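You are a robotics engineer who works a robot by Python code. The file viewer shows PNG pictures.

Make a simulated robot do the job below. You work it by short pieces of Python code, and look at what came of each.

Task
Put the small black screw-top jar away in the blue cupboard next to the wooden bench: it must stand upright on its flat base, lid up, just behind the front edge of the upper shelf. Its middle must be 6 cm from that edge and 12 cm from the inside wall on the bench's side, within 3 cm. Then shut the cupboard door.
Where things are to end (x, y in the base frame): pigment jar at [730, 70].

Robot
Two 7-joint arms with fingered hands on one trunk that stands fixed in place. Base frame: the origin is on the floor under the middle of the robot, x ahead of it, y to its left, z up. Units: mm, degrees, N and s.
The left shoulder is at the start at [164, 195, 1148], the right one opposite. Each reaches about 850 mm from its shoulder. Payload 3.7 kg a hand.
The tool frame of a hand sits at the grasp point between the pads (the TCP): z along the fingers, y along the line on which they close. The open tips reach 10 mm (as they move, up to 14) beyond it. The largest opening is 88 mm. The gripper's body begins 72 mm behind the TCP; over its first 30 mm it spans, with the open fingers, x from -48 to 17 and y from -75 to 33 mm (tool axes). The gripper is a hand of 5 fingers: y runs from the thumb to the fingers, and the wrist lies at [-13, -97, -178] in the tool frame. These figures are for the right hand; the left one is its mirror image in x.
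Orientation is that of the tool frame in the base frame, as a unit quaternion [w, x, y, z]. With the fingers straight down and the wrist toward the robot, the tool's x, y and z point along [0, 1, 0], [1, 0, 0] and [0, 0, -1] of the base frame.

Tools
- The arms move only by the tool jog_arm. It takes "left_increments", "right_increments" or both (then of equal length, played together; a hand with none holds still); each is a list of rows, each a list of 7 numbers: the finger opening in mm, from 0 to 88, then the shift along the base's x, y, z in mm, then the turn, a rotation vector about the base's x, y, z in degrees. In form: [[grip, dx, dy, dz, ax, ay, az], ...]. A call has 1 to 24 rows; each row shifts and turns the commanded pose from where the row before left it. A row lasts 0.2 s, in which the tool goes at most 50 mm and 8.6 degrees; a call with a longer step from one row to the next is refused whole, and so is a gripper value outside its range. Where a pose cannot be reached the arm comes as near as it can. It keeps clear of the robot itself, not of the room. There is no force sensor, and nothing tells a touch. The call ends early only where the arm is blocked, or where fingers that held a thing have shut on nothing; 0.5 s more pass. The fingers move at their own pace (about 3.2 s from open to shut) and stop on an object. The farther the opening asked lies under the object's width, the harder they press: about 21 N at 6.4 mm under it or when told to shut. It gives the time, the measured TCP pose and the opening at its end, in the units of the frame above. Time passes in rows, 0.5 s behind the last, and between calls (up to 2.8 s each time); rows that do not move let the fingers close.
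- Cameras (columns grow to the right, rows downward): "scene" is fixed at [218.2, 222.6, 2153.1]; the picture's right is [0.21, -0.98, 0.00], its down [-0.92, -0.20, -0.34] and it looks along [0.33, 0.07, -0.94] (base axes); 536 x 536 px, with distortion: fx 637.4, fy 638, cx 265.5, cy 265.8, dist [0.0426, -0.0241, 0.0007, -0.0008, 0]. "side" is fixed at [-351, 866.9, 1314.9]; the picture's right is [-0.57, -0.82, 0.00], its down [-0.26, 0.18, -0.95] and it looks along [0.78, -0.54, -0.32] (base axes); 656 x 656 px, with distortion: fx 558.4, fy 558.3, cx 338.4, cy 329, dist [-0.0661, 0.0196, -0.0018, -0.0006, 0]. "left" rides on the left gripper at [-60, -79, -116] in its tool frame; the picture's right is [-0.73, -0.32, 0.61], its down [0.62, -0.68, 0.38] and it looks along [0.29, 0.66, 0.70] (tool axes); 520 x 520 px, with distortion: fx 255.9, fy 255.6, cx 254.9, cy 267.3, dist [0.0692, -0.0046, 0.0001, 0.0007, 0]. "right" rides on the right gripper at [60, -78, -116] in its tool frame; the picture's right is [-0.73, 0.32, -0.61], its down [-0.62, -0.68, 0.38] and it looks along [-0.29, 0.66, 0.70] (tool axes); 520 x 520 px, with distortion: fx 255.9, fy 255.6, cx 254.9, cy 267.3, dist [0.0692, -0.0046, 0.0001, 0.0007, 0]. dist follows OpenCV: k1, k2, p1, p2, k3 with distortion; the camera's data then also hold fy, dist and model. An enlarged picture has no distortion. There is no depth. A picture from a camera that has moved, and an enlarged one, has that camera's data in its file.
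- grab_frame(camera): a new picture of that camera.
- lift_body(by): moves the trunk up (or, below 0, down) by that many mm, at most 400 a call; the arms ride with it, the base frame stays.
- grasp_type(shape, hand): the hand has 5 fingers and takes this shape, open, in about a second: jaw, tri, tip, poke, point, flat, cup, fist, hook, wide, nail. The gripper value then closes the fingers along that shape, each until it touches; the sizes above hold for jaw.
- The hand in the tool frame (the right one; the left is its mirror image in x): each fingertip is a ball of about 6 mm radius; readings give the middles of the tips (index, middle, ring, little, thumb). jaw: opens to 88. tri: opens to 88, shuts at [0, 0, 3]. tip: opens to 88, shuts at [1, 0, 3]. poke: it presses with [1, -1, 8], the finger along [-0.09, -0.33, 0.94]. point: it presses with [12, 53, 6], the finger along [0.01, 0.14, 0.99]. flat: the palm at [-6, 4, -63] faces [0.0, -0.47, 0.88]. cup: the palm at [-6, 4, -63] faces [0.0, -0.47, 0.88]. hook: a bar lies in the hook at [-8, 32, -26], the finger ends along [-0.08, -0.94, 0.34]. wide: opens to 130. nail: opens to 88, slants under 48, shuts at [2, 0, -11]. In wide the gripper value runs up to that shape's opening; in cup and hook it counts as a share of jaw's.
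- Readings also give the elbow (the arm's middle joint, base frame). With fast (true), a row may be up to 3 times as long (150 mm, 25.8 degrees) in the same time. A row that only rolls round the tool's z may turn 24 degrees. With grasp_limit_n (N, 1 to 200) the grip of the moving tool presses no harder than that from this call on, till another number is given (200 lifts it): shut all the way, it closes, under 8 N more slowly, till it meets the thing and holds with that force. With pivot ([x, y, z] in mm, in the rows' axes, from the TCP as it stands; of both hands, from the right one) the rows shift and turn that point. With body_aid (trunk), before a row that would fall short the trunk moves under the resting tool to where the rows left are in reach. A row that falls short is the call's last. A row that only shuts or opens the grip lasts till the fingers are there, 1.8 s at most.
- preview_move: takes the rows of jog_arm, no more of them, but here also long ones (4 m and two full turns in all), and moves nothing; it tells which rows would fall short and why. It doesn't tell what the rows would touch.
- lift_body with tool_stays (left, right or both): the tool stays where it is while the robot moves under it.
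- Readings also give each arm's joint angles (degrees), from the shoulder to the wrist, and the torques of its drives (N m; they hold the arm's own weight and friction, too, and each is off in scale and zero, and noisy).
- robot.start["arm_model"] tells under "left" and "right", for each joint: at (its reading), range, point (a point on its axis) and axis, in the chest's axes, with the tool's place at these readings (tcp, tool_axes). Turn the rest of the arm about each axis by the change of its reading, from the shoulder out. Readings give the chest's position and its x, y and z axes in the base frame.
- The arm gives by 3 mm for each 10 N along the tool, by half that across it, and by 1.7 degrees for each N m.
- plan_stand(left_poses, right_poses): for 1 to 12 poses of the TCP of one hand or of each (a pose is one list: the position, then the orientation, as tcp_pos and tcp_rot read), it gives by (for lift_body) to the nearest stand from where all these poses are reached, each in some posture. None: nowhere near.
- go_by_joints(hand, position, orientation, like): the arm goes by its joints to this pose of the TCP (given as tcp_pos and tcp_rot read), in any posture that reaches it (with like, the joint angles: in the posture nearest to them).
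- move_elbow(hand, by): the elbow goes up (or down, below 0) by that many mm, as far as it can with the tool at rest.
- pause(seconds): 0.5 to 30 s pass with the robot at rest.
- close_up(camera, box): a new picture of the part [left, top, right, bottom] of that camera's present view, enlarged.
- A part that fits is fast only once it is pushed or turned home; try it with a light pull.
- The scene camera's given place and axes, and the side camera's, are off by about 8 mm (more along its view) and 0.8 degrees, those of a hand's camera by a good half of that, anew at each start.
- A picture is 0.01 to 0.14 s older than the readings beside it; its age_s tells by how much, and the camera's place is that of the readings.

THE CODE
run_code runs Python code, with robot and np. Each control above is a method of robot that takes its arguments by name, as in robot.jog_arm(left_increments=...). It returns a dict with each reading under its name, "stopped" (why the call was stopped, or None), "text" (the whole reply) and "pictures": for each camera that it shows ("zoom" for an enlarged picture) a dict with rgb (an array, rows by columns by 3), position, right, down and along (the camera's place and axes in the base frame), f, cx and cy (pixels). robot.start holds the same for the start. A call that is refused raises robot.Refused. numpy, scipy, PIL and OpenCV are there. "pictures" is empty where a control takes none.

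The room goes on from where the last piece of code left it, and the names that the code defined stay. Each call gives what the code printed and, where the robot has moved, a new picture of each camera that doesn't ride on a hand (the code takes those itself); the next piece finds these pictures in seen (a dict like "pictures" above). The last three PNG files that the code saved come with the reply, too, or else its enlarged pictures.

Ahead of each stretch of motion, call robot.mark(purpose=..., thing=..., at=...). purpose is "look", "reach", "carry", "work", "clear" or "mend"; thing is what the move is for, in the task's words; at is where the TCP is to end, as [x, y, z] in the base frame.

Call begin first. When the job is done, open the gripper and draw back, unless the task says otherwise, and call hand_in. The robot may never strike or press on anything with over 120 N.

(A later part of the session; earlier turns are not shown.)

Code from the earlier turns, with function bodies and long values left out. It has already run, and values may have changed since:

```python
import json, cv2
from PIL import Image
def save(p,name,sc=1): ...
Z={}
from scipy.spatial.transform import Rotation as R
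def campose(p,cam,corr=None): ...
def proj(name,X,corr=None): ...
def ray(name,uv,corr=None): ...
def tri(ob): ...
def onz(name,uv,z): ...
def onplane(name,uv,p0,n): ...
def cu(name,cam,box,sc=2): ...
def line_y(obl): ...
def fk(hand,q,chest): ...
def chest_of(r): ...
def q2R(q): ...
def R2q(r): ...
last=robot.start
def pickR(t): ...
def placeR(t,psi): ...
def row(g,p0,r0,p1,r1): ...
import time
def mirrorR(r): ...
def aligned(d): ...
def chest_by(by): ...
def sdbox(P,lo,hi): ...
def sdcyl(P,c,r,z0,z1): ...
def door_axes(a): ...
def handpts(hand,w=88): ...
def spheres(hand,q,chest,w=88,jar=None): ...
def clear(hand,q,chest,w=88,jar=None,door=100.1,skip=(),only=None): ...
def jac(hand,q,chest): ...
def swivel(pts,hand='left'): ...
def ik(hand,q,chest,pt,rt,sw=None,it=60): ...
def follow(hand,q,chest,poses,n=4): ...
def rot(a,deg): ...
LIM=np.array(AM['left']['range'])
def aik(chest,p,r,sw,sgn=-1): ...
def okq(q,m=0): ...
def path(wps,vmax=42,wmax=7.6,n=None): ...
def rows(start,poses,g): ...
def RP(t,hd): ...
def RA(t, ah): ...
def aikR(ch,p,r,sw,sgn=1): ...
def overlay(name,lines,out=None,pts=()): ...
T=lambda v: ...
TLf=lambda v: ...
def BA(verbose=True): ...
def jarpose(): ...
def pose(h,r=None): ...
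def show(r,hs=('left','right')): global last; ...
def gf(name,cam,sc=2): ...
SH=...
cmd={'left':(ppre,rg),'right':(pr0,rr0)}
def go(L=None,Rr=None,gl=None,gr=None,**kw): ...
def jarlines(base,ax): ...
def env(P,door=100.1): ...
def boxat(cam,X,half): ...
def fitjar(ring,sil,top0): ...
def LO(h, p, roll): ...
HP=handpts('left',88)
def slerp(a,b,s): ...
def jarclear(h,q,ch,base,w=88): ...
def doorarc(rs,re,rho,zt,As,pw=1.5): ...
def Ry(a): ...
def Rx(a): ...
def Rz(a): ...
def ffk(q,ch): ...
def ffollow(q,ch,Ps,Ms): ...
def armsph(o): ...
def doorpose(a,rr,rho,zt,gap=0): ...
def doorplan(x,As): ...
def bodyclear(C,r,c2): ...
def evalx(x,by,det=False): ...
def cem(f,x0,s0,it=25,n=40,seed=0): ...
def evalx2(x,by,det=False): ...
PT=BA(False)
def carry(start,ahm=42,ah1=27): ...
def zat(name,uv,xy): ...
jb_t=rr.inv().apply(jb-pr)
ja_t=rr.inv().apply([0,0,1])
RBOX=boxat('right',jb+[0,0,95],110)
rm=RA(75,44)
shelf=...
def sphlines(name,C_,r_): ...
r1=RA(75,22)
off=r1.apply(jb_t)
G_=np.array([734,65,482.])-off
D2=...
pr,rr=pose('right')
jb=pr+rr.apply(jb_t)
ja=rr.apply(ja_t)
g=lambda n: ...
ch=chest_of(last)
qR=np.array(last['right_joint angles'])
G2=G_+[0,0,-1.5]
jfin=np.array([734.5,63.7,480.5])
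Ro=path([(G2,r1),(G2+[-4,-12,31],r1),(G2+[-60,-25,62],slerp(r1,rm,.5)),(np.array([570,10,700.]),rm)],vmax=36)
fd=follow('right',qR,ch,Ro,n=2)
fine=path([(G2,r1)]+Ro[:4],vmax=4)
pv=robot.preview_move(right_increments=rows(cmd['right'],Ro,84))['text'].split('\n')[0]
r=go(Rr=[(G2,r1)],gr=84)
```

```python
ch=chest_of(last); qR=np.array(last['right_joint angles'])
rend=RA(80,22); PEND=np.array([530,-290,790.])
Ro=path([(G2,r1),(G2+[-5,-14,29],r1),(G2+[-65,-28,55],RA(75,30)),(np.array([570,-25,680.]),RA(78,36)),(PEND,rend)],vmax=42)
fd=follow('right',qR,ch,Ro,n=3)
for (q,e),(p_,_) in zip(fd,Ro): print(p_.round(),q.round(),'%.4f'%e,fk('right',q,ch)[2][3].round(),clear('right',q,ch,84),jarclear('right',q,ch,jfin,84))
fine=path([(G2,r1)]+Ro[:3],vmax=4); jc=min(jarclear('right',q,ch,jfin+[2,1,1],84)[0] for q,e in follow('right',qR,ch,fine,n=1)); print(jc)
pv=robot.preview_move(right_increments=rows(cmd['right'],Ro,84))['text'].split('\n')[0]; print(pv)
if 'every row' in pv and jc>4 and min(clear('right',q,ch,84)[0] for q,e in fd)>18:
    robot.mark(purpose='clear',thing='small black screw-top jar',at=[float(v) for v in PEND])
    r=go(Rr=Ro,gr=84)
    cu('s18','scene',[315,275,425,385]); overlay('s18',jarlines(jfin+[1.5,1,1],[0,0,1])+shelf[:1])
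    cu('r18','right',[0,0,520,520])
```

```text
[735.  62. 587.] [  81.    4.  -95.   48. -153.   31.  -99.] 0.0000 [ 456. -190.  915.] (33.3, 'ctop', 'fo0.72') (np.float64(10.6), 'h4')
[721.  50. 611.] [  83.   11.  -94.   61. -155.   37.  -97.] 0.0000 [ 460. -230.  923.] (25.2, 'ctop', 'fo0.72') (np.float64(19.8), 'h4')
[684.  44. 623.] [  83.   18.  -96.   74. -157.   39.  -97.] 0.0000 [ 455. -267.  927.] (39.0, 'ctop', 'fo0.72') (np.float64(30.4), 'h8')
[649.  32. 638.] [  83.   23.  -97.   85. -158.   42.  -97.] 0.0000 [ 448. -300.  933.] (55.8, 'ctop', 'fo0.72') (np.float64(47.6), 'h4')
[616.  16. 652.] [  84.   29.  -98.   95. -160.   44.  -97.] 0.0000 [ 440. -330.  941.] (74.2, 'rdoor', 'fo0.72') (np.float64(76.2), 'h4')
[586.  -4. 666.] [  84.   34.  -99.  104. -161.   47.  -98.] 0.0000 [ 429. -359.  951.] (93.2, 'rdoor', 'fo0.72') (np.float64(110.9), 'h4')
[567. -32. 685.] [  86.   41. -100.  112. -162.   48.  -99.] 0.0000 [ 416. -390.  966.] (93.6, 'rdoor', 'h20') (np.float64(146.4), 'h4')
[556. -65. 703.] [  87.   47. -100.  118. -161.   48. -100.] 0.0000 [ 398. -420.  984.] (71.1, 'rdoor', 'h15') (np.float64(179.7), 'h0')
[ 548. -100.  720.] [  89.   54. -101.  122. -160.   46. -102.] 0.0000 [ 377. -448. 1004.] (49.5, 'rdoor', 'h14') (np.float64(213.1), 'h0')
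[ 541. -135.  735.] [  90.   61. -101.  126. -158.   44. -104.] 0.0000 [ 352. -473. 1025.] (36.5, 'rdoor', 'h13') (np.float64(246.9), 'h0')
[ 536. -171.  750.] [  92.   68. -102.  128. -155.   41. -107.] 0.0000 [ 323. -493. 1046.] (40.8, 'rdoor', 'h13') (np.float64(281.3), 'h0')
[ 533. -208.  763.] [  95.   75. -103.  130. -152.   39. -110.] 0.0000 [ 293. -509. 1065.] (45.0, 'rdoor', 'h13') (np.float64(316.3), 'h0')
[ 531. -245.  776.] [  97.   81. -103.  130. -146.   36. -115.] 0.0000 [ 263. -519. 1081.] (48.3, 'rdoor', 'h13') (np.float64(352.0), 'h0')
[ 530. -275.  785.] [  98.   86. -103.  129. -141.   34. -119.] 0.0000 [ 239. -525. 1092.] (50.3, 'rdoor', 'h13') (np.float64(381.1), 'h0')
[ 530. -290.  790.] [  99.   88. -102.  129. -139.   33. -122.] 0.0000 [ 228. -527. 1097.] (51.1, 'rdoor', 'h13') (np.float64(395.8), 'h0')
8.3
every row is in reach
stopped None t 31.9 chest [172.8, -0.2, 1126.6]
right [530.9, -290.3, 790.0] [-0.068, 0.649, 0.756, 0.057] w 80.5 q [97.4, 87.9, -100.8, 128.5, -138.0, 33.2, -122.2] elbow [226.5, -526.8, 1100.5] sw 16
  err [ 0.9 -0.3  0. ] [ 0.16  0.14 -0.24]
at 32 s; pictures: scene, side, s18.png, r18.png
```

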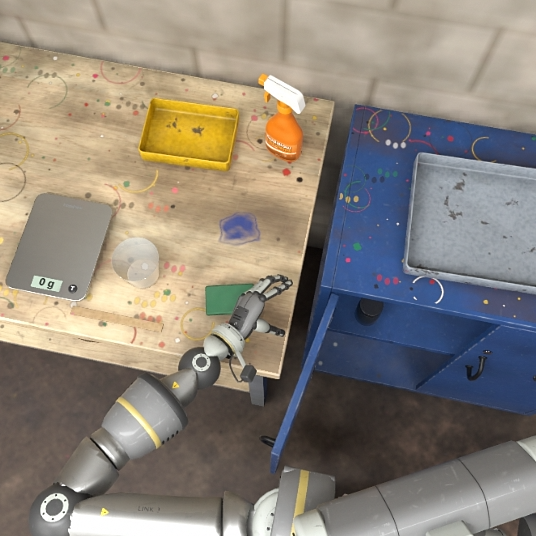

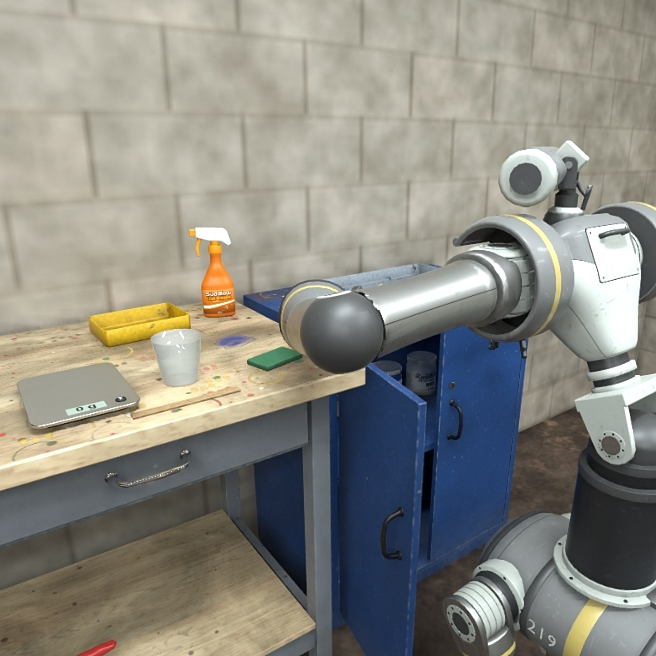

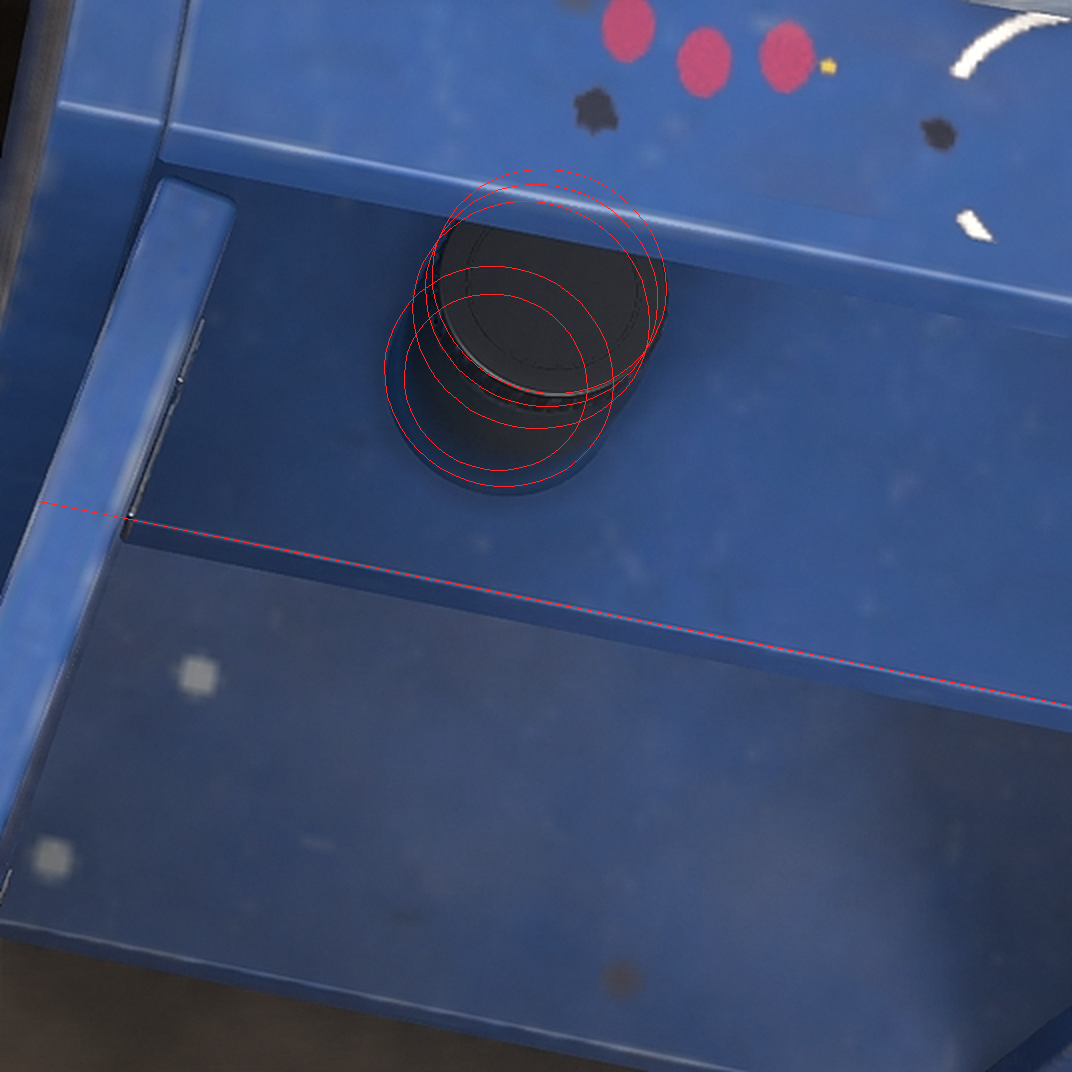

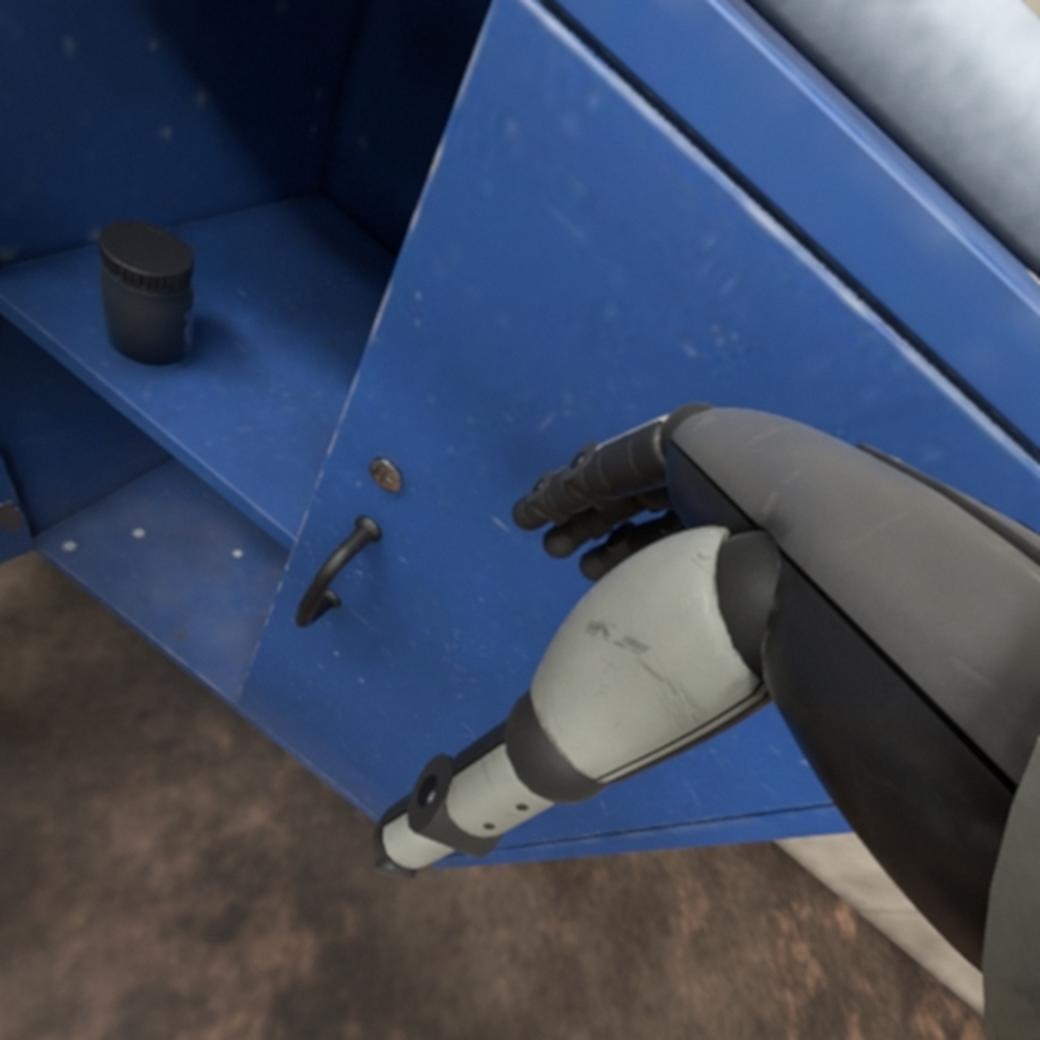

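```python
ch=chest_of(last); qL=np.array(last['left_joint angles']); qR=np.array(last['right_joint angles']); print(qL)
cu('s19','scene',[250,250,500,500]); cu('d19','side',[360,330,470,480],1.6)
dh=tri({'z4':(350,187),'la':(324,747),'ra':(112,335),'da':(780,549)}); df=tri({'z4':(92,868),'db':(546,514)}); print(dh,df,PT['c_seam'],onz('lb',(900,930),901))
HG=np.array([648.,180.5,0])
def trunkfollow(q,b0,b1,stay):
    for b in np.linspace(b0,b1,14)[1:]: q,e=ik('left',q,chest_by(b),cmd['left'][0]+[0,0,0 if stay else b-b0],cmd['left'][1])
    return q
def doorall(x,start):
    As=100*(1-np.cumsum(np.array([.5,.85]+[1]*11+[.8,.5]))/13.65*.965); G=doorplan(x,[100]+list(As)); rs=G[0][1]; Ps=G[0][0]+door_axes(100)[1]*20
    m=np.array([Ps[0]+14,Ps[1]+12,915.])
    F=path([start,(np.array([445,285,max(975,min(start[0][2]-10,1000))]),slerp(start[1],rs,.65)),(m,rs),(Ps,rs)])
    return F,G,[100]+list(As)
X=np.array([-40,45,22,270,828,-38,45,30,270,828,-26,46,36,270,830.])
for by,stay in[(-30,True),(30,True),(30,False)]:
    c2=chest_by(by); q=trunkfollow(qL,-29,by,stay); st=(cmd['left'][0]+[0,0,0 if stay else by+30],cmd['left'][1]); print('==',by,stay,q.round())
    F,G,As=doorall(X,st); ff=follow('left',q,c2,F+G)
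    for i,((q,e),(p_,_),a) in enumerate(zip(ff,F+G,[100]*len(F)+As)):
        if i%2==0 or i==len(ff)-1:
            C_,r_,nm_=spheres('left',q,c2); print('  %.0f'%a,p_.round(),q.round(),'%.4f'%e,fk('left',q,c2)[2][3].round(),clear('left',q,c2,door=a,skip=[('door','h')] if i>=len(F) else ()),bodyclear(C_[4:],r_[4:],c2).min().round())
    if by==-30: print(robot.preview_move(left_increments=rows(st,F[1::2]+G,88))['text'].split('\n')[0])
```

```text
[ 116.1  103.8 -103.6  135.6  -14.7   -2.9  132.3]
[646.02 180.18 873.63] [308.83 239.8  873.89] [649.28 182.19 899.84] [452.01 254.46 901.  ]
== -30 True [ 117.  104. -104.  136.  -15.   -3.  132.]
  100 [544. 269. 992.] [ 119.  107. -106.  137.  -17.   -0.  131.] 0.0000 [ 119.  522. 1107.] (57.1, 'bench', 'h16') 214.0
  100 [472. 283. 986.] [ 125.  123. -112.  141.  -21.   16.  123.] 0.0000 [  31.  488. 1087.] (50.6, 'bench', 'h16') 203.0
  100 [396. 284. 958.] [ 127.  140. -119.  143.  -25.   32.  111.] 0.0000 [ -45.  428. 1066.] (72.8, 'bench', 'h8') 195.0
  100 [354. 280. 890.] [ 130.  147. -133.  137.  -27.   41.   95.] 0.0000 [ -70.  395. 1046.] (40.6, 'bench', 'h8') 179.0
  100 [346. 272. 817.] [ 136.  147. -147.  129.  -30.   42.   85.] 0.0027 [ -62.  390. 1012.] (23.6, 'door', 'h0') 175.0
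  100 [342. 250. 801.] [ 134.  147. -147.  130.  -29.   41.   84.] 0.0285 [ -65.  390. 1020.] (51.3, 'bench', 'h12') 175.0
  90 [335. 204. 802.] [ 129.  147. -147.  137.  -27.   37.   84.] 0.0574 [ -72.  390. 1043.] (58.3, 'bench', 'h12') 156.0
  76 [339. 134. 803.] [ 127.  147. -147.  144.  -29.   31.   88.] 0.1050 [ -75.  390. 1054.] (56.8, 'bench', 'h12') 128.0
  62 [360.  67. 803.] [ 131.  147. -147.  144.  -35.   30.   99.] 0.1637 [ -69.  390. 1033.] (41.0, 'bench', 'h12') 131.0
  48 [397.   7. 804.] [ 139.  147. -147.  144.  -47.   29.  115.] 0.2225 [ -56.  390. 1000.] (14.9, 'bench', 'h12') 138.0
  34 [447. -42. 806.] [ 148.  147. -147.  144.  -62.   28.  136.] 0.2774 [-35. 390. 964.] (0.1, 'bench', 'h12') 148.0
  20 [505. -77. 807.] [ 156.  147. -147.  144.  -78.   29.  158.] 0.3253 [ -9. 390. 931.] (12.2, 'bench', 'h8') 160.0
  7 [562. -95. 809.] [ 161.  147. -147.  144.  -89.   30.  172.] 0.3620 [  8. 390. 915.] (18.5, 'bench', 'h8') 168.0
  4 [578. -98. 809.] [ 160.  147. -147.  144.  -89.   28.  172.] 0.3716 [  4. 390. 918.] (16.7, 'bench', 'h8') 168.0
every row is in reach
== 30 True [ 140.   94. -147.  127.  -59.   -9.  172.]
  100 [544. 269. 992.] [ 142.   99. -147.  128.  -63.   -4.  172.] 0.0148 [ 124.  527. 1140.] (67.6, 'bench', 'h16') 254.0
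  100 [472. 283. 986.] [ 111.  107. -123.  130.   36.   14.   61.] 0.0000 [  63.  520. 1159.] (50.6, 'bench', 'h16') 235.0
  100 [396. 284. 958.] [ 102.  117. -126.  133.   25.   26.   55.] 0.0000 [   9.  504. 1174.] (72.8, 'bench', 'h8') 211.0
  100 [354. 280. 890.] [ 109.  116. -146.  127.   24.   34.   42.] 0.0000 [   6.  501. 1150.] (40.6, 'bench', 'h8') 202.0
  100 [346. 272. 817.] [  86.   89. -147.  116.   60.   57.    6.] 0.0000 [ 151.  528. 1149.] (22.0, 'door', 'h0') 213.0
  100 [342. 250. 801.] [  81.   82. -147.  116.   67.   61.   -2.] 0.0000 [ 184.  522. 1131.] (55.4, 'bench', 'h13') 201.0
  90 [335. 204. 802.] [  77.   76. -146.  121.   75.   63.  -11.] 0.0000 [ 210.  514. 1111.] (62.8, 'bench', 'h13') 161.0
  76 [339. 134. 803.] [  71.   65. -141.  126.   88.   66.  -24.] 0.0000 [ 253.  489. 1070.] (91.7, 'bench', 'h14') 113.0
  62 [360.  67. 803.] [  68.   54. -134.  127.  101.   68.  -33.] 0.0000 [ 293.  450. 1030.] (128.4, 'bench', 'h15') 90.0
  48 [397.   7. 804.] [  68.   43. -127.  124.  113.   69.  -36.] 0.0000 [ 329.  406. 1004.] (99.3, 'bench', 'fo0.60') 104.0
  34 [447. -42. 806.] [  69.   35. -121.  118.  123.   68.  -37.] 0.0000 [358. 363. 993.] (67.3, 'bench', 'fo0.45') 127.0
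  20 [505. -77. 807.] [  71.   28. -115.  110.  132.   66.  -36.] 0.0000 [380. 326. 991.] (46.2, 'bench', 'fo0.30') 155.0
  7 [562. -95. 809.] [  73.   23. -111.  101.  138.   63.  -34.] 0.0000 [395. 298. 993.] (36.1, 'bench', 'fo0.30') 163.0
  4 [578. -98. 809.] [  73.   21. -110.   99.  139.   63.  -33.] 0.0001 [398. 291. 994.] (36.0, 'bench', 'fo0.30') 161.0
== 30 False [ 112.   94. -110.  127.  -14.   -4.  134.]
  100 [ 545.  269. 1048.] [ 117.   97. -116.  129.  -19.   -2.  135.] 0.0000 [ 124.  529. 1165.] (113.3, 'bench', 'h16') 253.0
  100 [ 482.  282. 1022.] [ 128.  112. -128.  132.  -26.   10.  127.] 0.0000 [  48.  513. 1126.] (84.2, 'bench', 'h16') 233.0
  100 [416. 285. 980.] [ 130.  127. -135.  134.  -31.   23.  114.] 0.0000 [ -23.  473. 1088.] (78.2, 'bench', 'h16') 215.0
  100 [363. 282. 924.] [ 131.  139. -143.  131.  -34.   34.  101.] 0.0000 [ -69.  428. 1059.] (51.2, 'door', 'h16') 201.0
  100 [348. 276. 847.] [ 137.  147. -147.  123.  -41.   45.  100.] 0.0338 [ -82.  390. 1021.] (50.6, 'bench', 'h12') 175.0
  100 [346. 270. 801.] [ 138.  147. -147.  118.  -39.   48.   96.] 0.0724 [ -81.  390. 1020.] (58.4, 'bench', 'h12') 175.0
  96 [339. 233. 801.] [ 133.  147. -147.  124.  -38.   44.   96.] 0.0932 [ -93.  390. 1038.] (67.4, 'bench', 'h12') 175.0
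  83 [335. 169. 802.] [ 127.  147. -147.  134.  -38.   37.   99.] 0.1325 [-107.  390. 1062.] (79.3, 'bench', 'h8') 166.0
  69 [347.  99. 803.] [ 125.  147. -147.  143.  -44.   30.  108.] 0.1796 [-111.  390. 1072.] (90.2, 'bench', 'h12') 132.0
  55 [376.  36. 804.] [ 129.  147. -147.  144.  -52.   29.  120.] 0.2314 [-103.  390. 1054.] (83.2, 'bench', 'h12') 130.0
  41 [420. -19. 805.] [ 135.  147. -147.  144.  -62.   29.  135.] 0.2857 [ -87.  390. 1028.] (74.1, 'bench', 'h12') 136.0
  27 [475. -61. 806.] [ 143.  147. -147.  144.  -75.   30.  153.] 0.3377 [ -67.  390. 1002.] (71.5, 'bench', 'h8') 146.0
  13 [536. -89. 808.] [ 150.  147. -147.  144.  -88.   31.  170.] 0.3842 [-43. 390. 978.] (80.5, 'bench', 'h8') 157.0
  4 [578. -98. 809.] [ 148.  147. -147.  144.  -90.   28.  172.] 0.4115 [-49. 390. 984.] (77.7, 'bench', 'h8') 158.0
at 32 s; pictures: scene, side, s19.png, d19.png
```

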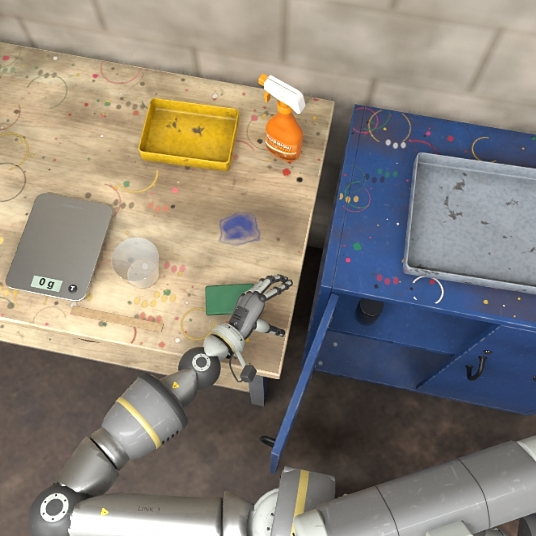

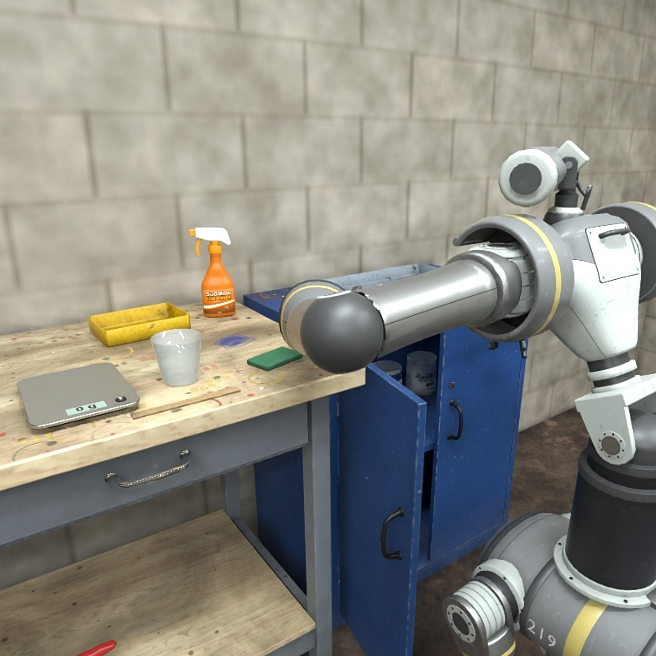

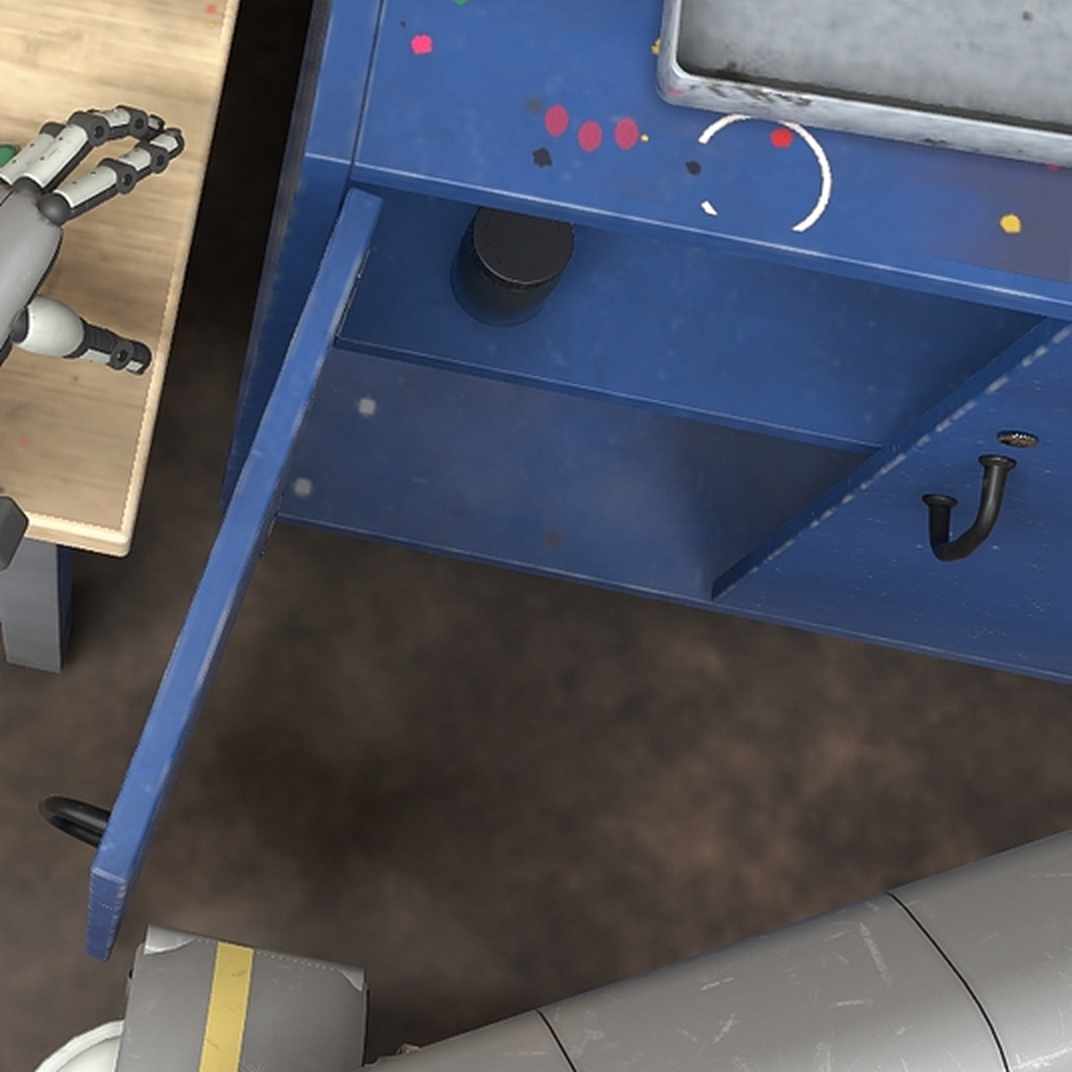

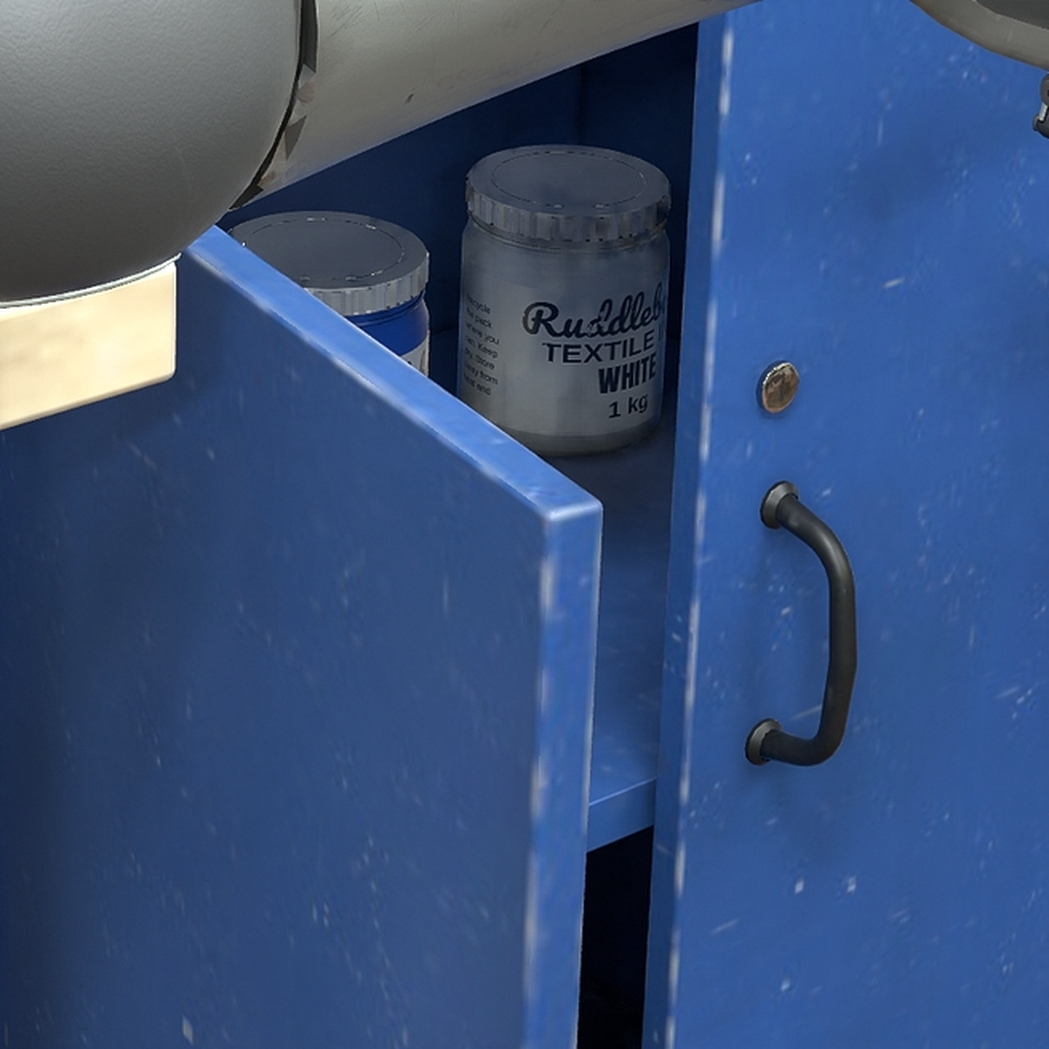

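```python
def doorway(x,start):
    G=doorplan(x,[100]); rs=G[0][1]; Ps=G[0][0]+door_axes(100)[1]*20
    return [start,(np.array([x[18],x[19],x[20]]),LO(*x[15:18])),(np.array([Ps[0]+10,Ps[1]+10,915.]),LO(*x[21:24])),(Ps,rs)]
def dense(w,n=5): return [(a[0]+(b[0]-a[0])*s,slerp(a[1],b[1],s)) for a,b in zip(w[:-1],w[1:]) for s in np.linspace(1/n,1,n)]
pen=lambda v: (np.maximum(v,0)**2).sum()
def ev3(x,qs,c2,start,det=False):
    As=np.linspace(100,0,11); G=doorplan(x,As); F=dense(doorway(x,start)); A_=F+G
    P=np.array([p for p,_ in A_]); M=np.array([r.as_matrix() for _,r in A_]); Hh=P[:,None]+np.einsum('nij,kj->nki',M,HP[:,:3]); eh=env(Hh)
    chb=eh['bench']-HP[:,3]; cht=eh['ctop'][-1]-HP[:,3]; cd=(eh['door']-HP[:,3])[:len(F)]
    c=pen(28-chb.min(1))+3*pen(15-cht.min())+pen(16-cd.min(1))
    for i in(0,2,5,7,10):
        d=env(Hh[len(F)+i],As[i])['door']-HP[:,3]; c+=2*pen(20-d[16:].min())+2*pen(6-d[[2,3,6,7,10,11,14,15]].min())+2*pen(3-d[12:14].min())
    c+=pen(np.array(x[[4,9,14]])-845)+pen(x[[3,8,13]]-290)+pen(240-x[[3,8,13]])+.02*(np.diff(x[[3,8,13]])**2).sum()+.04*(np.diff(x[[4,9,14]])**2).sum()
    Rr_=R.from_matrix(np.concatenate([[start[1].as_matrix()],M])); rotsum=np.degrees((Rr_[1:]*Rr_[:-1].inv()).magnitude()).sum(); c+=1.5*rotsum+.5*np.linalg.norm(np.diff(np.vstack([start[0],P]),axis=0),axis=1).sum()
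    cs=[]
    for q in qs:
        o=ffollow(q,c2,P,M); Q=np.vstack([q,o[:,:7]]); C,r=armsph(o); ea=env(C); ca=np.minimum(ea['bench'],ea['ctop'])-r; cb=bodyclear(C[:,1:],r[1:],c2)
        mg=np.array([25,25,22,3,22,15,18])
        cs.append(np.linalg.norm(np.diff(Q,axis=0),axis=1).sum()+.25*np.linalg.norm(np.diff(o[:,10:13],axis=0),axis=1).sum()+pen(Q-(LIM[:,1]-mg))+pen(LIM[:,0]+mg-Q)+5*pen(Q[:,3]-141)+pen(55-ca.min(1))+pen(45-cb.min(1)))
    if det:
        print('rot',rotsum,cs)
        for i in range(len(o)): print('  ',P[i].round(),o[i,:7].round(),o[i,10:13].round(),'arm %.0f hand %.0f body %.0f'%(ca[i].min(),chb[i].min(),cb[i].min()))
    return c+max(cs)
def variants(q,c2,st):
    q=ik('left',q,c2,*st)[0]; nv=np.linalg.svd(ffk(q,c2)[2])[2][-1]; return [ik('left',q+nv*s,c2,*st)[0] for s in(-7,7)]
t0=time.time(); S3={}
for by in(-30,20):
    c2=ch if by==-30 else chest_by(by); st=(cmd['left'][0]+[0,0,by+30],cmd['left'][1]); q=qL if by==-30 else trunkfollow(qL,-29,by,False); qs=variants(q,c2,st)
    bs=[]
    for sd,(h0,p_) in enumerate([(-35,40),(-60,55),(-85,62)]):
        x0=[h0,p_,28,270,830,(h0-30)/2,p_,30,270,830,-26,46,36,270,830,(h0-30)/2,(p_+48)/2,33,450,290,985,h0,p_,30]
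        bs.append(cem(lambda x:ev3(x,qs,c2,st),x0,[10,6,12,8,5]*3+[8,8,8,15,15,8,8,8,8],it=28,n=40,seed=sd)); print(by,round(bs[-1][0]),bs[-1][1].round(),round(time.time()-t0))
    S3[by]=min(bs,key=lambda b:b[0]); ev3(S3[by][1],qs,c2,st,True)
```

```text
-30 3470 [ -48.   88.   20.  256.  828.  -45.   30.  -36.  255.  821.  -31.   26.   32.  247.  827.  -45.   53.   28.  456.  306. 1009.  -51.   61.   29.] 17
-30 1174 [-83.  45.  50. 284. 831. -66.  19.  46. 274. 826. -27.  10.  53. 270. 828. -58.  68.  36. 483. 280. 976. -87.  57.  40.] 34
-30 1254 [-81.  67.  33. 286. 836. -67.  57.  49. 261. 830. -28.  48.  29. 265. 832. -55.  65.  48. 458. 259. 984. -71.  78.  37.] 52
rot 150.78805168908482 [np.float64(494.61207804463913), np.float64(502.56346602673415)]
   [545. 268. 989.] [102. 105. -89. 134. -19.   5. 136.] [ 135.  524. 1135.] arm 121 hand 57 body 268
   [529. 271. 986.] [ 93. 107. -80. 133. -22.  13. 139.] [ 132.  522. 1151.] arm 130 hand 56 body 267
   [514. 274. 983.] [ 89. 108. -75. 131. -26.  21. 142.] [ 131.  521. 1160.] arm 139 hand 56 body 266
   [499. 277. 980.] [ 86. 108. -71. 130. -29.  29. 144.] [ 132.  520. 1165.] arm 147 hand 55 body 266
   [483. 280. 976.] [ 85. 108. -68. 129. -32.  37. 145.] [ 134.  520. 1168.] arm 155 hand 56 body 266
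   [456. 283. 964.] [ 88. 110. -75. 128. -25.  42. 133.] [ 121.  518. 1166.] arm 139 hand 52 body 264
   [428. 287. 952.] [ 90. 111. -81. 127. -21.  48. 124.] [ 112.  516. 1165.] arm 124 hand 46 body 263
   [400. 291. 940.] [ 90. 112. -86. 126. -19.  54. 116.] [ 107.  515. 1164.] arm 110 hand 34 body 262
   [372. 294. 927.] [ 90. 112. -90. 125. -18.  60. 109.] [ 104.  514. 1163.] arm 98 hand 30 body 262
   [345. 298. 915.] [ 89. 112. -94. 123. -18.  66. 103.] [ 104.  514. 1163.] arm 89 hand 42 body 262
   [343. 296. 896.] [ 89. 110. -99. 121. -16.  65.  99.] [ 115.  518. 1155.] arm 73 hand 31 body 264
   [341. 294. 876.] [  88.  107. -103.  119.  -13.   65.   95.] [ 127.  522. 1146.] arm 62 hand 27 body 267
   [339. 292. 857.] [  87.  104. -107.  116.   -9.   65.   91.] [ 141.  525. 1136.] arm 60 hand 28 body 269
   [337. 290. 837.] [  87.  100. -111.  113.   -5.   65.   87.] [ 157.  527. 1125.] arm 65 hand 30 body 271
   [335. 288. 818.] [  86.   96. -115.  109.   -0.   66.   82.] [ 175.  529. 1112.] arm 70 hand 37 body 272
   [331. 269. 818.] [  85.   96. -116.  112.   -0.   63.   81.] [ 176.  529. 1111.] arm 73 hand 40 body 272
   [327. 214. 811.] [  83.   89. -121.  116.   10.   59.   68.] [ 205.  527. 1089.] arm 89 hand 48 body 271
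   [332. 161. 806.] [  80.   80. -122.  118.   22.   57.   54.] [ 243.  519. 1055.] arm 88 hand 67 body 265
   [345. 109. 802.] [  75.   71. -120.  118.   34.   56.   41.] [ 276.  501. 1014.] arm 79 hand 81 body 237
   [365.  63. 799.] [  70.   62. -115.  116.   43.   57.   31.] [299. 476. 974.] arm 71 hand 106 body 214
   [391.  20. 797.] [  66.   54. -110.  114.   51.   56.   24.] [315. 448. 938.] arm 62 hand 125 body 198
   [423. -19. 796.] [  63.   47. -105.  110.   58.   56.   18.] [327. 417. 908.] arm 55 hand 149 body 190
   [461. -52. 796.] [  61.   39. -100.  105.   64.   57.   13.] [335. 382. 881.] arm 54 hand 178 body 191
   [504. -79. 796.] [ 59.  32. -95.  99.  69.  59.   9.] [341. 345. 859.] arm 55 hand 208 body 172
   [550. -99. 797.] [ 58.  25. -90.  91.  74.  61.   6.] [347. 306. 844.] arm 54 hand 239 body 154
   [ 600. -112.  799.] [ 58.  17. -85.  83.  78.  63.   4.] [353. 267. 834.] arm 52 hand 264 body 136
20 1287 [ -35.   80.   -4.  266.  832.  -34.   28.   12.  254.  821.  -29.   32.   35.  262.  828.  -42.   53.   43.  450.  301. 1011.  -38.   79.   24.] 69
20 1078 [-73.  55.  42. 279. 835. -58.  32.  37. 269. 827. -29.  26.  37. 272. 825. -49.  63.  41. 490. 296. 982. -74.  53.  43.] 87
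20 1137 [-81.  68.  32. 285. 833. -57.  38.  24. 262. 831. -29.  36.  22. 264. 828. -52.  63.  37. 448. 289. 988. -79.  67.  35.] 105
rot 108.9106635582561 [np.float64(472.8651959480321), np.float64(462.63335643735076)]
   [ 546.  271. 1030.] [ 95.  97. -92. 128. -14.   2. 133.] [ 133.  529. 1171.] arm 158 hand 98 body 272
   [ 532.  278. 1018.] [ 87.  99. -86. 126. -17.   8. 135.] [ 128.  529. 1180.] arm 156 hand 88 body 271
   [ 518.  284. 1006.] [ 83. 100. -83. 125. -20.  14. 137.] [ 123.  528. 1184.] arm 154 hand 78 body 271
   [504. 290. 994.] [ 81. 100. -82. 123. -22.  20. 138.] [ 121.  528. 1187.] arm 151 hand 69 body 271
   [490. 296. 982.] [ 80. 101. -82. 121. -25.  25. 139.] [ 119.  528. 1189.] arm 148 hand 59 body 271
   [461. 297. 968.] [ 83. 103. -89. 121. -16.  31. 126.] [ 107.  527. 1188.] arm 135 hand 54 body 270
   [433. 297. 955.] [ 85. 104. -95. 120. -11.  37. 116.] [  99.  526. 1188.] arm 125 hand 49 body 269
   [404. 297. 942.] [  85.  105. -100.  119.   -9.   43.  108.] [  93.  525. 1187.] arm 117 hand 36 body 269
   [376. 297. 928.] [  85.  105. -104.  118.   -7.   49.  102.] [  91.  524. 1187.] arm 113 hand 28 body 268
   [347. 298. 915.] [  84.  105. -107.  117.   -7.   55.   96.] [  91.  524. 1185.] arm 111 hand 37 body 268
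   [345. 296. 897.] [  84.  103. -110.  115.   -6.   53.   92.] [ 101.  526. 1180.] arm 105 hand 29 body 270
   [343. 294. 878.] [  83.  101. -113.  114.   -4.   52.   88.] [ 110.  527. 1174.] arm 100 hand 28 body 271
   [341. 292. 860.] [  83.   98. -115.  112.   -2.   51.   84.] [ 121.  528. 1168.] arm 98 hand 30 body 271
   [339. 290. 842.] [  82.   96. -118.  111.    0.   51.   80.] [ 133.  529. 1161.] arm 97 hand 32 body 272
   [337. 288. 824.] [  81.   93. -120.  109.    3.   50.   75.] [ 145.  529. 1153.] arm 99 hand 36 body 272
   [334. 268. 824.] [  81.   93. -121.  112.    4.   46.   74.] [ 147.  529. 1152.] arm 102 hand 39 body 272
   [331. 215. 817.] [  79.   86. -125.  115.   20.   44.   56.] [ 176.  526. 1133.] arm 116 hand 46 body 270
   [336. 162. 811.] [  73.   78. -124.  117.   36.   44.   37.] [ 212.  516. 1102.] arm 120 hand 62 body 252
   [350. 111. 806.] [  66.   69. -119.  117.   49.   45.   23.] [ 241.  498. 1063.] arm 109 hand 78 body 222
   [370.  64. 802.] [  61.   61. -114.  115.   60.   46.   13.] [ 262.  473. 1025.] arm 97 hand 99 body 198
   [397.  22. 800.] [  58.   53. -109.  113.   68.   46.    5.] [278. 446. 992.] arm 82 hand 116 body 182
   [428. -15. 798.] [  55.   46. -104.  109.   76.   47.   -2.] [291. 416. 964.] arm 69 hand 135 body 174
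   [465. -47. 797.] [ 54.  39. -99. 104.  82.  48.  -7.] [302. 383. 940.] arm 57 hand 159 body 175
   [506. -73. 795.] [ 53.  32. -95.  97.  87.  49. -11.] [312. 348. 922.] arm 55 hand 186 body 168
   [551. -93. 795.] [ 53.  26. -91.  90.  92.  51. -14.] [321. 312. 910.] arm 56 hand 214 body 150
   [ 599. -105.  794.] [ 53.  19. -88.  82.  95.  52. -16.] [331. 276. 903.] arm 56 hand 238 body 134
at 32 s; pictures: none, as the robot has not moved
```

```python
X=np.array([-80,48,46,280,832,-62,25,46,275,828,-27,16,48,272,828,-58,60,41,465,292,975,-79,55,44.])
st=cmd['left']; qs=variants(qL,ch,st); print(ev3(X,qs,ch,st))
F=path(doorway(X,st)); As=list(np.linspace(100,0,11)); G=doorplan(X,As); worst=1e9
for q_ in qs+[qL]:
    ff=follow('left',q_,ch,F+G); cl=[clear('left',q,ch,door=a,skip=[('door','h')] if i>=len(F) else ()) for i,((q,e),a) in enumerate(zip(ff,[100]*len(F)+As))]; worst=min(worst,min(cl)[0])
for (q,e),(p_,_),c in zip(ff,F+G,cl): print(p_.round(),q.round(),'%.4f'%e,fk('left',q,ch)[2][3].round(),c)
pv=robot.preview_move(left_increments=rows(st,(F+G)[-24:],88))['text'].split('\n')[0]; print(pv,len(F),worst)
if 'every row' in pv and worst>15:
    robot.mark(purpose='reach',thing='cupboard door',at=[float(v) for v in F[-1][0]])
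    r=go(L=F,gl=88)
    cu('s20','scene',[170,320,370,520])
```

```text
11803.821863968336
[555. 268. 992.] [108. 104. -96. 135. -14.   1. 132.] 0.0000 [ 137.  525. 1123.] (59.1, 'bench', 'h16')
[542. 274. 991.] [ 97. 106. -84. 133. -15.   8. 134.] 0.0000 [ 133.  523. 1143.] (60.0, 'bench', 'h16')
[523. 280. 988.] [ 92. 108. -79. 131. -18.  18. 137.] 0.0000 [ 127.  521. 1155.] (59.6, 'bench', 'h16')
[500. 287. 983.] [ 91. 110. -78. 129. -19.  28. 136.] 0.0000 [ 119.  518. 1161.] (57.1, 'bench', 'h16')
[470. 291. 976.] [ 92. 111. -81. 128. -17.  37. 132.] 0.0000 [ 108.  516. 1162.] (55.6, 'bench', 'h16')
[434. 294. 966.] [ 94. 114. -86. 127. -15.  46. 124.] 0.0000 [  95.  512. 1162.] (60.1, 'bench', 'h8')
[398. 296. 953.] [ 95. 115. -91. 127. -14.  53. 117.] 0.0000 [  84.  508. 1163.] (47.0, 'bench', 'h8')
[364. 298. 934.] [ 94. 116. -96. 126. -14.  59. 110.] 0.0000 [  79.  507. 1163.] (37.0, 'bench', 'h12')
[345. 298. 902.] [  93.  113. -103.  123.  -14.   62.  104.] 0.0000 [  92.  512. 1156.] (29.9, 'bench', 'h13')
[340. 294. 864.] [  94.  108. -111.  119.  -11.   62.   95.] 0.0000 [ 117.  520. 1139.] (26.5, 'door', 'h0')
[338. 290. 834.] [  94.  103. -117.  114.   -7.   62.   87.] 0.0000 [ 141.  525. 1125.] (21.3, 'door', 'h0')
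[338. 288. 819.] [  93.  100. -121.  112.   -3.   62.   83.] 0.0000 [ 155.  527. 1117.] (20.0, 'door', 'h0')
[335. 269. 819.] [  93.  100. -121.  115.   -3.   58.   82.] 0.0000 [ 157.  527. 1116.] (36.4, 'bench', 'h14')
[329. 215. 814.] [  93.   94. -128.  120.    8.   53.   68.] 0.0000 [ 185.  528. 1099.] (45.7, 'bench', 'h14')
[332. 161. 810.] [  89.   84. -132.  123.   25.   50.   50.] 0.0000 [ 231.  523. 1072.] (65.6, 'bench', 'h15')
[344. 109. 806.] [  82.   74. -129.  124.   40.   50.   34.] 0.0000 [ 273.  508. 1034.] (79.3, 'bench', 'h20')
[364.  61. 803.] [  76.   64. -123.  123.   53.   51.   21.] 0.0000 [303. 484. 993.] (76.7, 'bench', 'fo0.72')
[390.  18. 802.] [  71.   56. -117.  121.   63.   53.   12.] 0.0000 [323. 455. 955.] (62.7, 'bench', 'fo0.60')
[422. -20. 801.] [  68.   48. -111.  117.   71.   54.    6.] 0.0000 [338. 423. 923.] (50.9, 'bench', 'fo0.60')
[460. -53. 800.] [  66.   40. -106.  112.   78.   56.    0.] 0.0000 [349. 389. 896.] (44.5, 'bench', 'fo0.60')
[503. -80. 799.] [  64.   33. -101.  105.   83.   59.   -4.] 0.0000 [358. 353. 875.] (40.7, 'bench', 'fo0.45')
[ 550. -100.  799.] [ 63.  26. -96.  98.  88.  61.  -7.] 0.0000 [366. 316. 860.] (32.9, 'bench', 'fo0.15')
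[ 600. -111.  799.] [ 63.  20. -91.  90.  91.  64.  -9.] 0.0000 [373. 280. 851.] (25.7, 'bench', 'fo0.15')
every row is in reach 12 15.6
stopped None t 34.8 chest [173.3, 0.6, 1125.7]
left [338.3, 290.1, 818.9] [0.357, 0.838, 0.281, -0.302] w 86.9 q [89.0, 99.5, -116.4, 111.8, -2.6, 62.0, 81.9] elbow [158.3, 525.3, 1116.0] sw 45
  err [0.19 1.83 0.33] [-0.02  0.08 -0.15]
at 35 s; pictures: scene, side, s20.png
```

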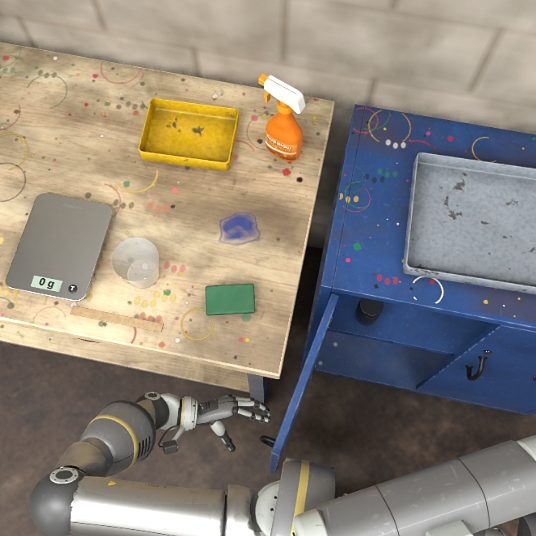

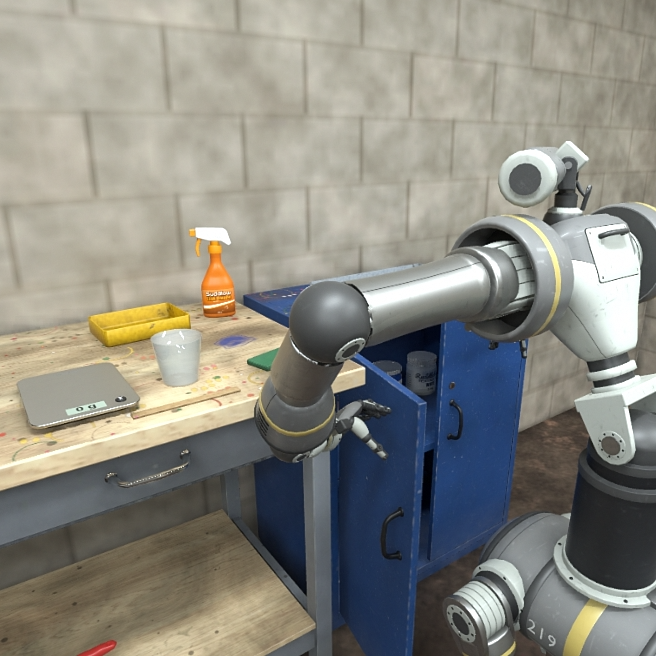

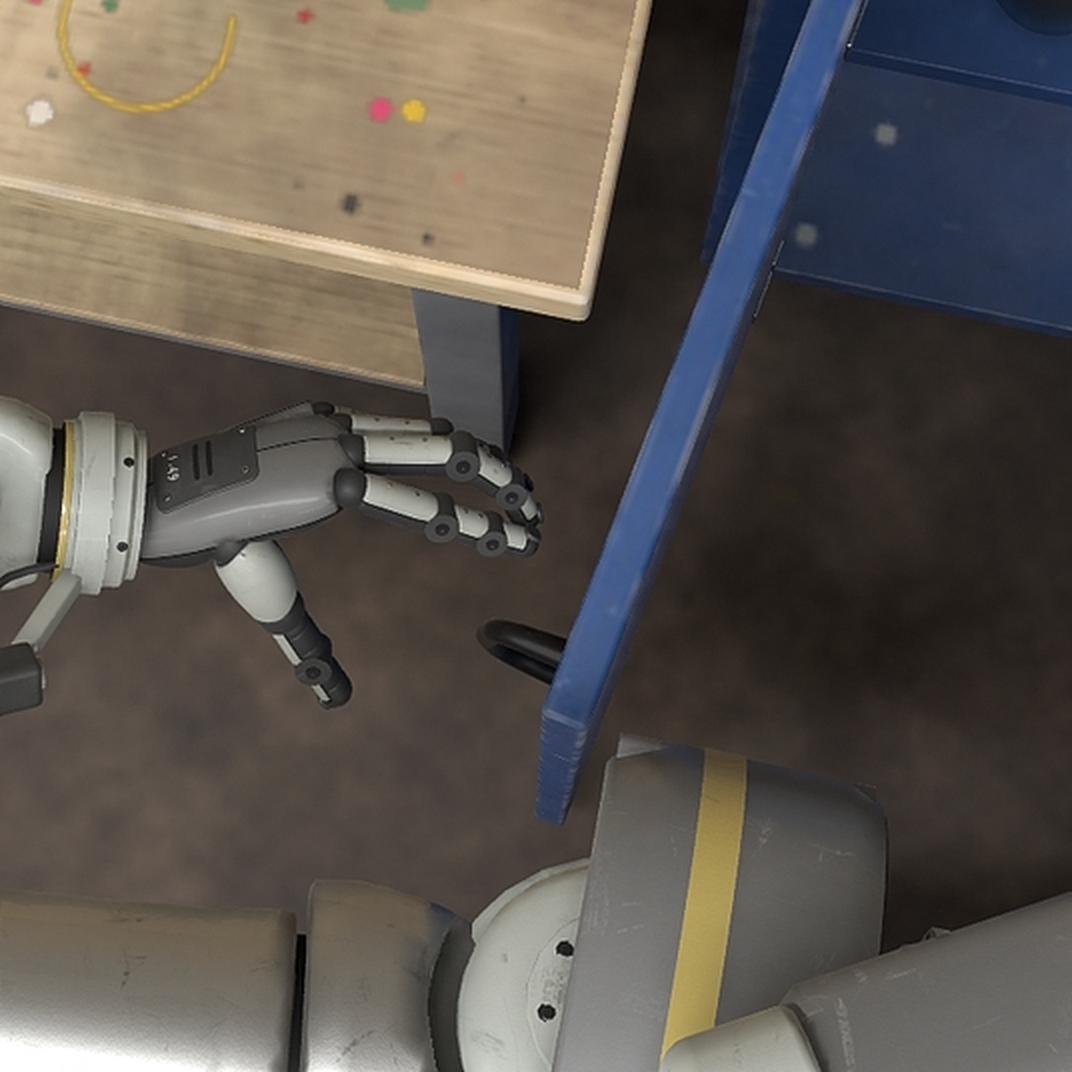

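```python
ch=chest_of(last); qL=np.array(last['left_joint angles']); qR=np.array(last['right_joint angles']); b,rb_,_n=spheres('right',qR,ch)
def arcinfo(X,As):
    G=doorplan(X,As); ff=follow('left',qL,ch,G,n=3); cl=[];bc=[];rc_=[]
    for (q,e),a in zip(ff,As):
        cl.append(clear('left',q,ch,door=a,only=('up','fo'))); C_,r_,nm_=spheres('left',q,ch); bc.append(bodyclear(C_[4:],r_[4:],ch).min()); rc_.append((np.linalg.norm(C_[1:,None]-b[None,1:],axis=2)-r_[1:,None]-rb_[None,1:]).min())
    p,rr=G[-1]; d=(p+rr.apply(HP[:,:3])-HG)@door_axes(As[-1])[1]-HP[:,3]+1
    return ff[-1][0].round(),min(cl),round(min(bc)),round(min(rc_)),round(max(q[3] for q,e in ff)),d[[0,4,8,12,16]].round()
for mid_,end_ in[((-60,25,46),(-27,16,48)),((-55,25,46),(-15,15,48)),((-50,28,46),(-10,20,48)),((-55,18,46),(-18,8,48)),((-48,22,46),(-12,10,48)),((-45,25,46),(-5,15,48)),((-50,35,46),(-20,30,46))]:
    X=np.array([-80,48,46,280,832,*mid_,282,826,*end_,285,820.]); print(mid_,end_,arcinfo(X,list(np.linspace(100,0,13))))
```

```text
(-60, 25, 46) (-27, 16, 48) (array([ 61.,  17., -90.,  87.,  90.,  63.,  -9.]), (35.3, 'bench', 'up1.00'), 113, 125, 125, array([14.,  6.,  0.,  2., 72.]))
(-55, 25, 46) (-15, 15, 48) (array([ 59.,  11., -88.,  82.,  93.,  73., -17.]), (49.8, 'bench', 'up1.00'), 103, 112, 126, array([11.,  4.,  0.,  6., 59.]))
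(-50, 28, 46) (-10, 20, 48) (array([ 59.,   9., -89.,  85., 101.,  76., -25.]), (48.1, 'bench', 'up1.00'), 88, 107, 129, array([ 8.,  2.,  0.,  8., 58.]))
(-55, 18, 46) (-18, 8, 48) (array([ 59.,   9., -89.,  75.,  84.,  75.,  -8.]), (48.7, 'bench', 'up1.00'), 115, 114, 122, array([14.,  6.,  0.,  4., 56.]))
(-48, 22, 46) (-12, 10, 48) (array([ 60.,   7., -91.,  75.,  90.,  79., -14.]), (49.8, 'bench', 'up1.00'), 93, 110, 126, array([12.,  4.,  0.,  6., 51.]))
(-45, 25, 46) (-5, 15, 48) (array([ 59.,   5., -89.,  77.,  97.,  82., -22.]), (55.9, 'bench', 'up1.00'), 83, 104, 128, array([ 8.,  2.,  0.,  9., 48.]))
(-50, 35, 46) (-20, 30, 46) (array([ 67.,  18., -94.,  99., 116.,  69., -31.]), (11.4, 'bench', 'up1.00'), 77, 122, 133, array([ 8.,  3.,  0.,  6., 76.]))
at 35 s; pictures: none, as the robot has not moved
```

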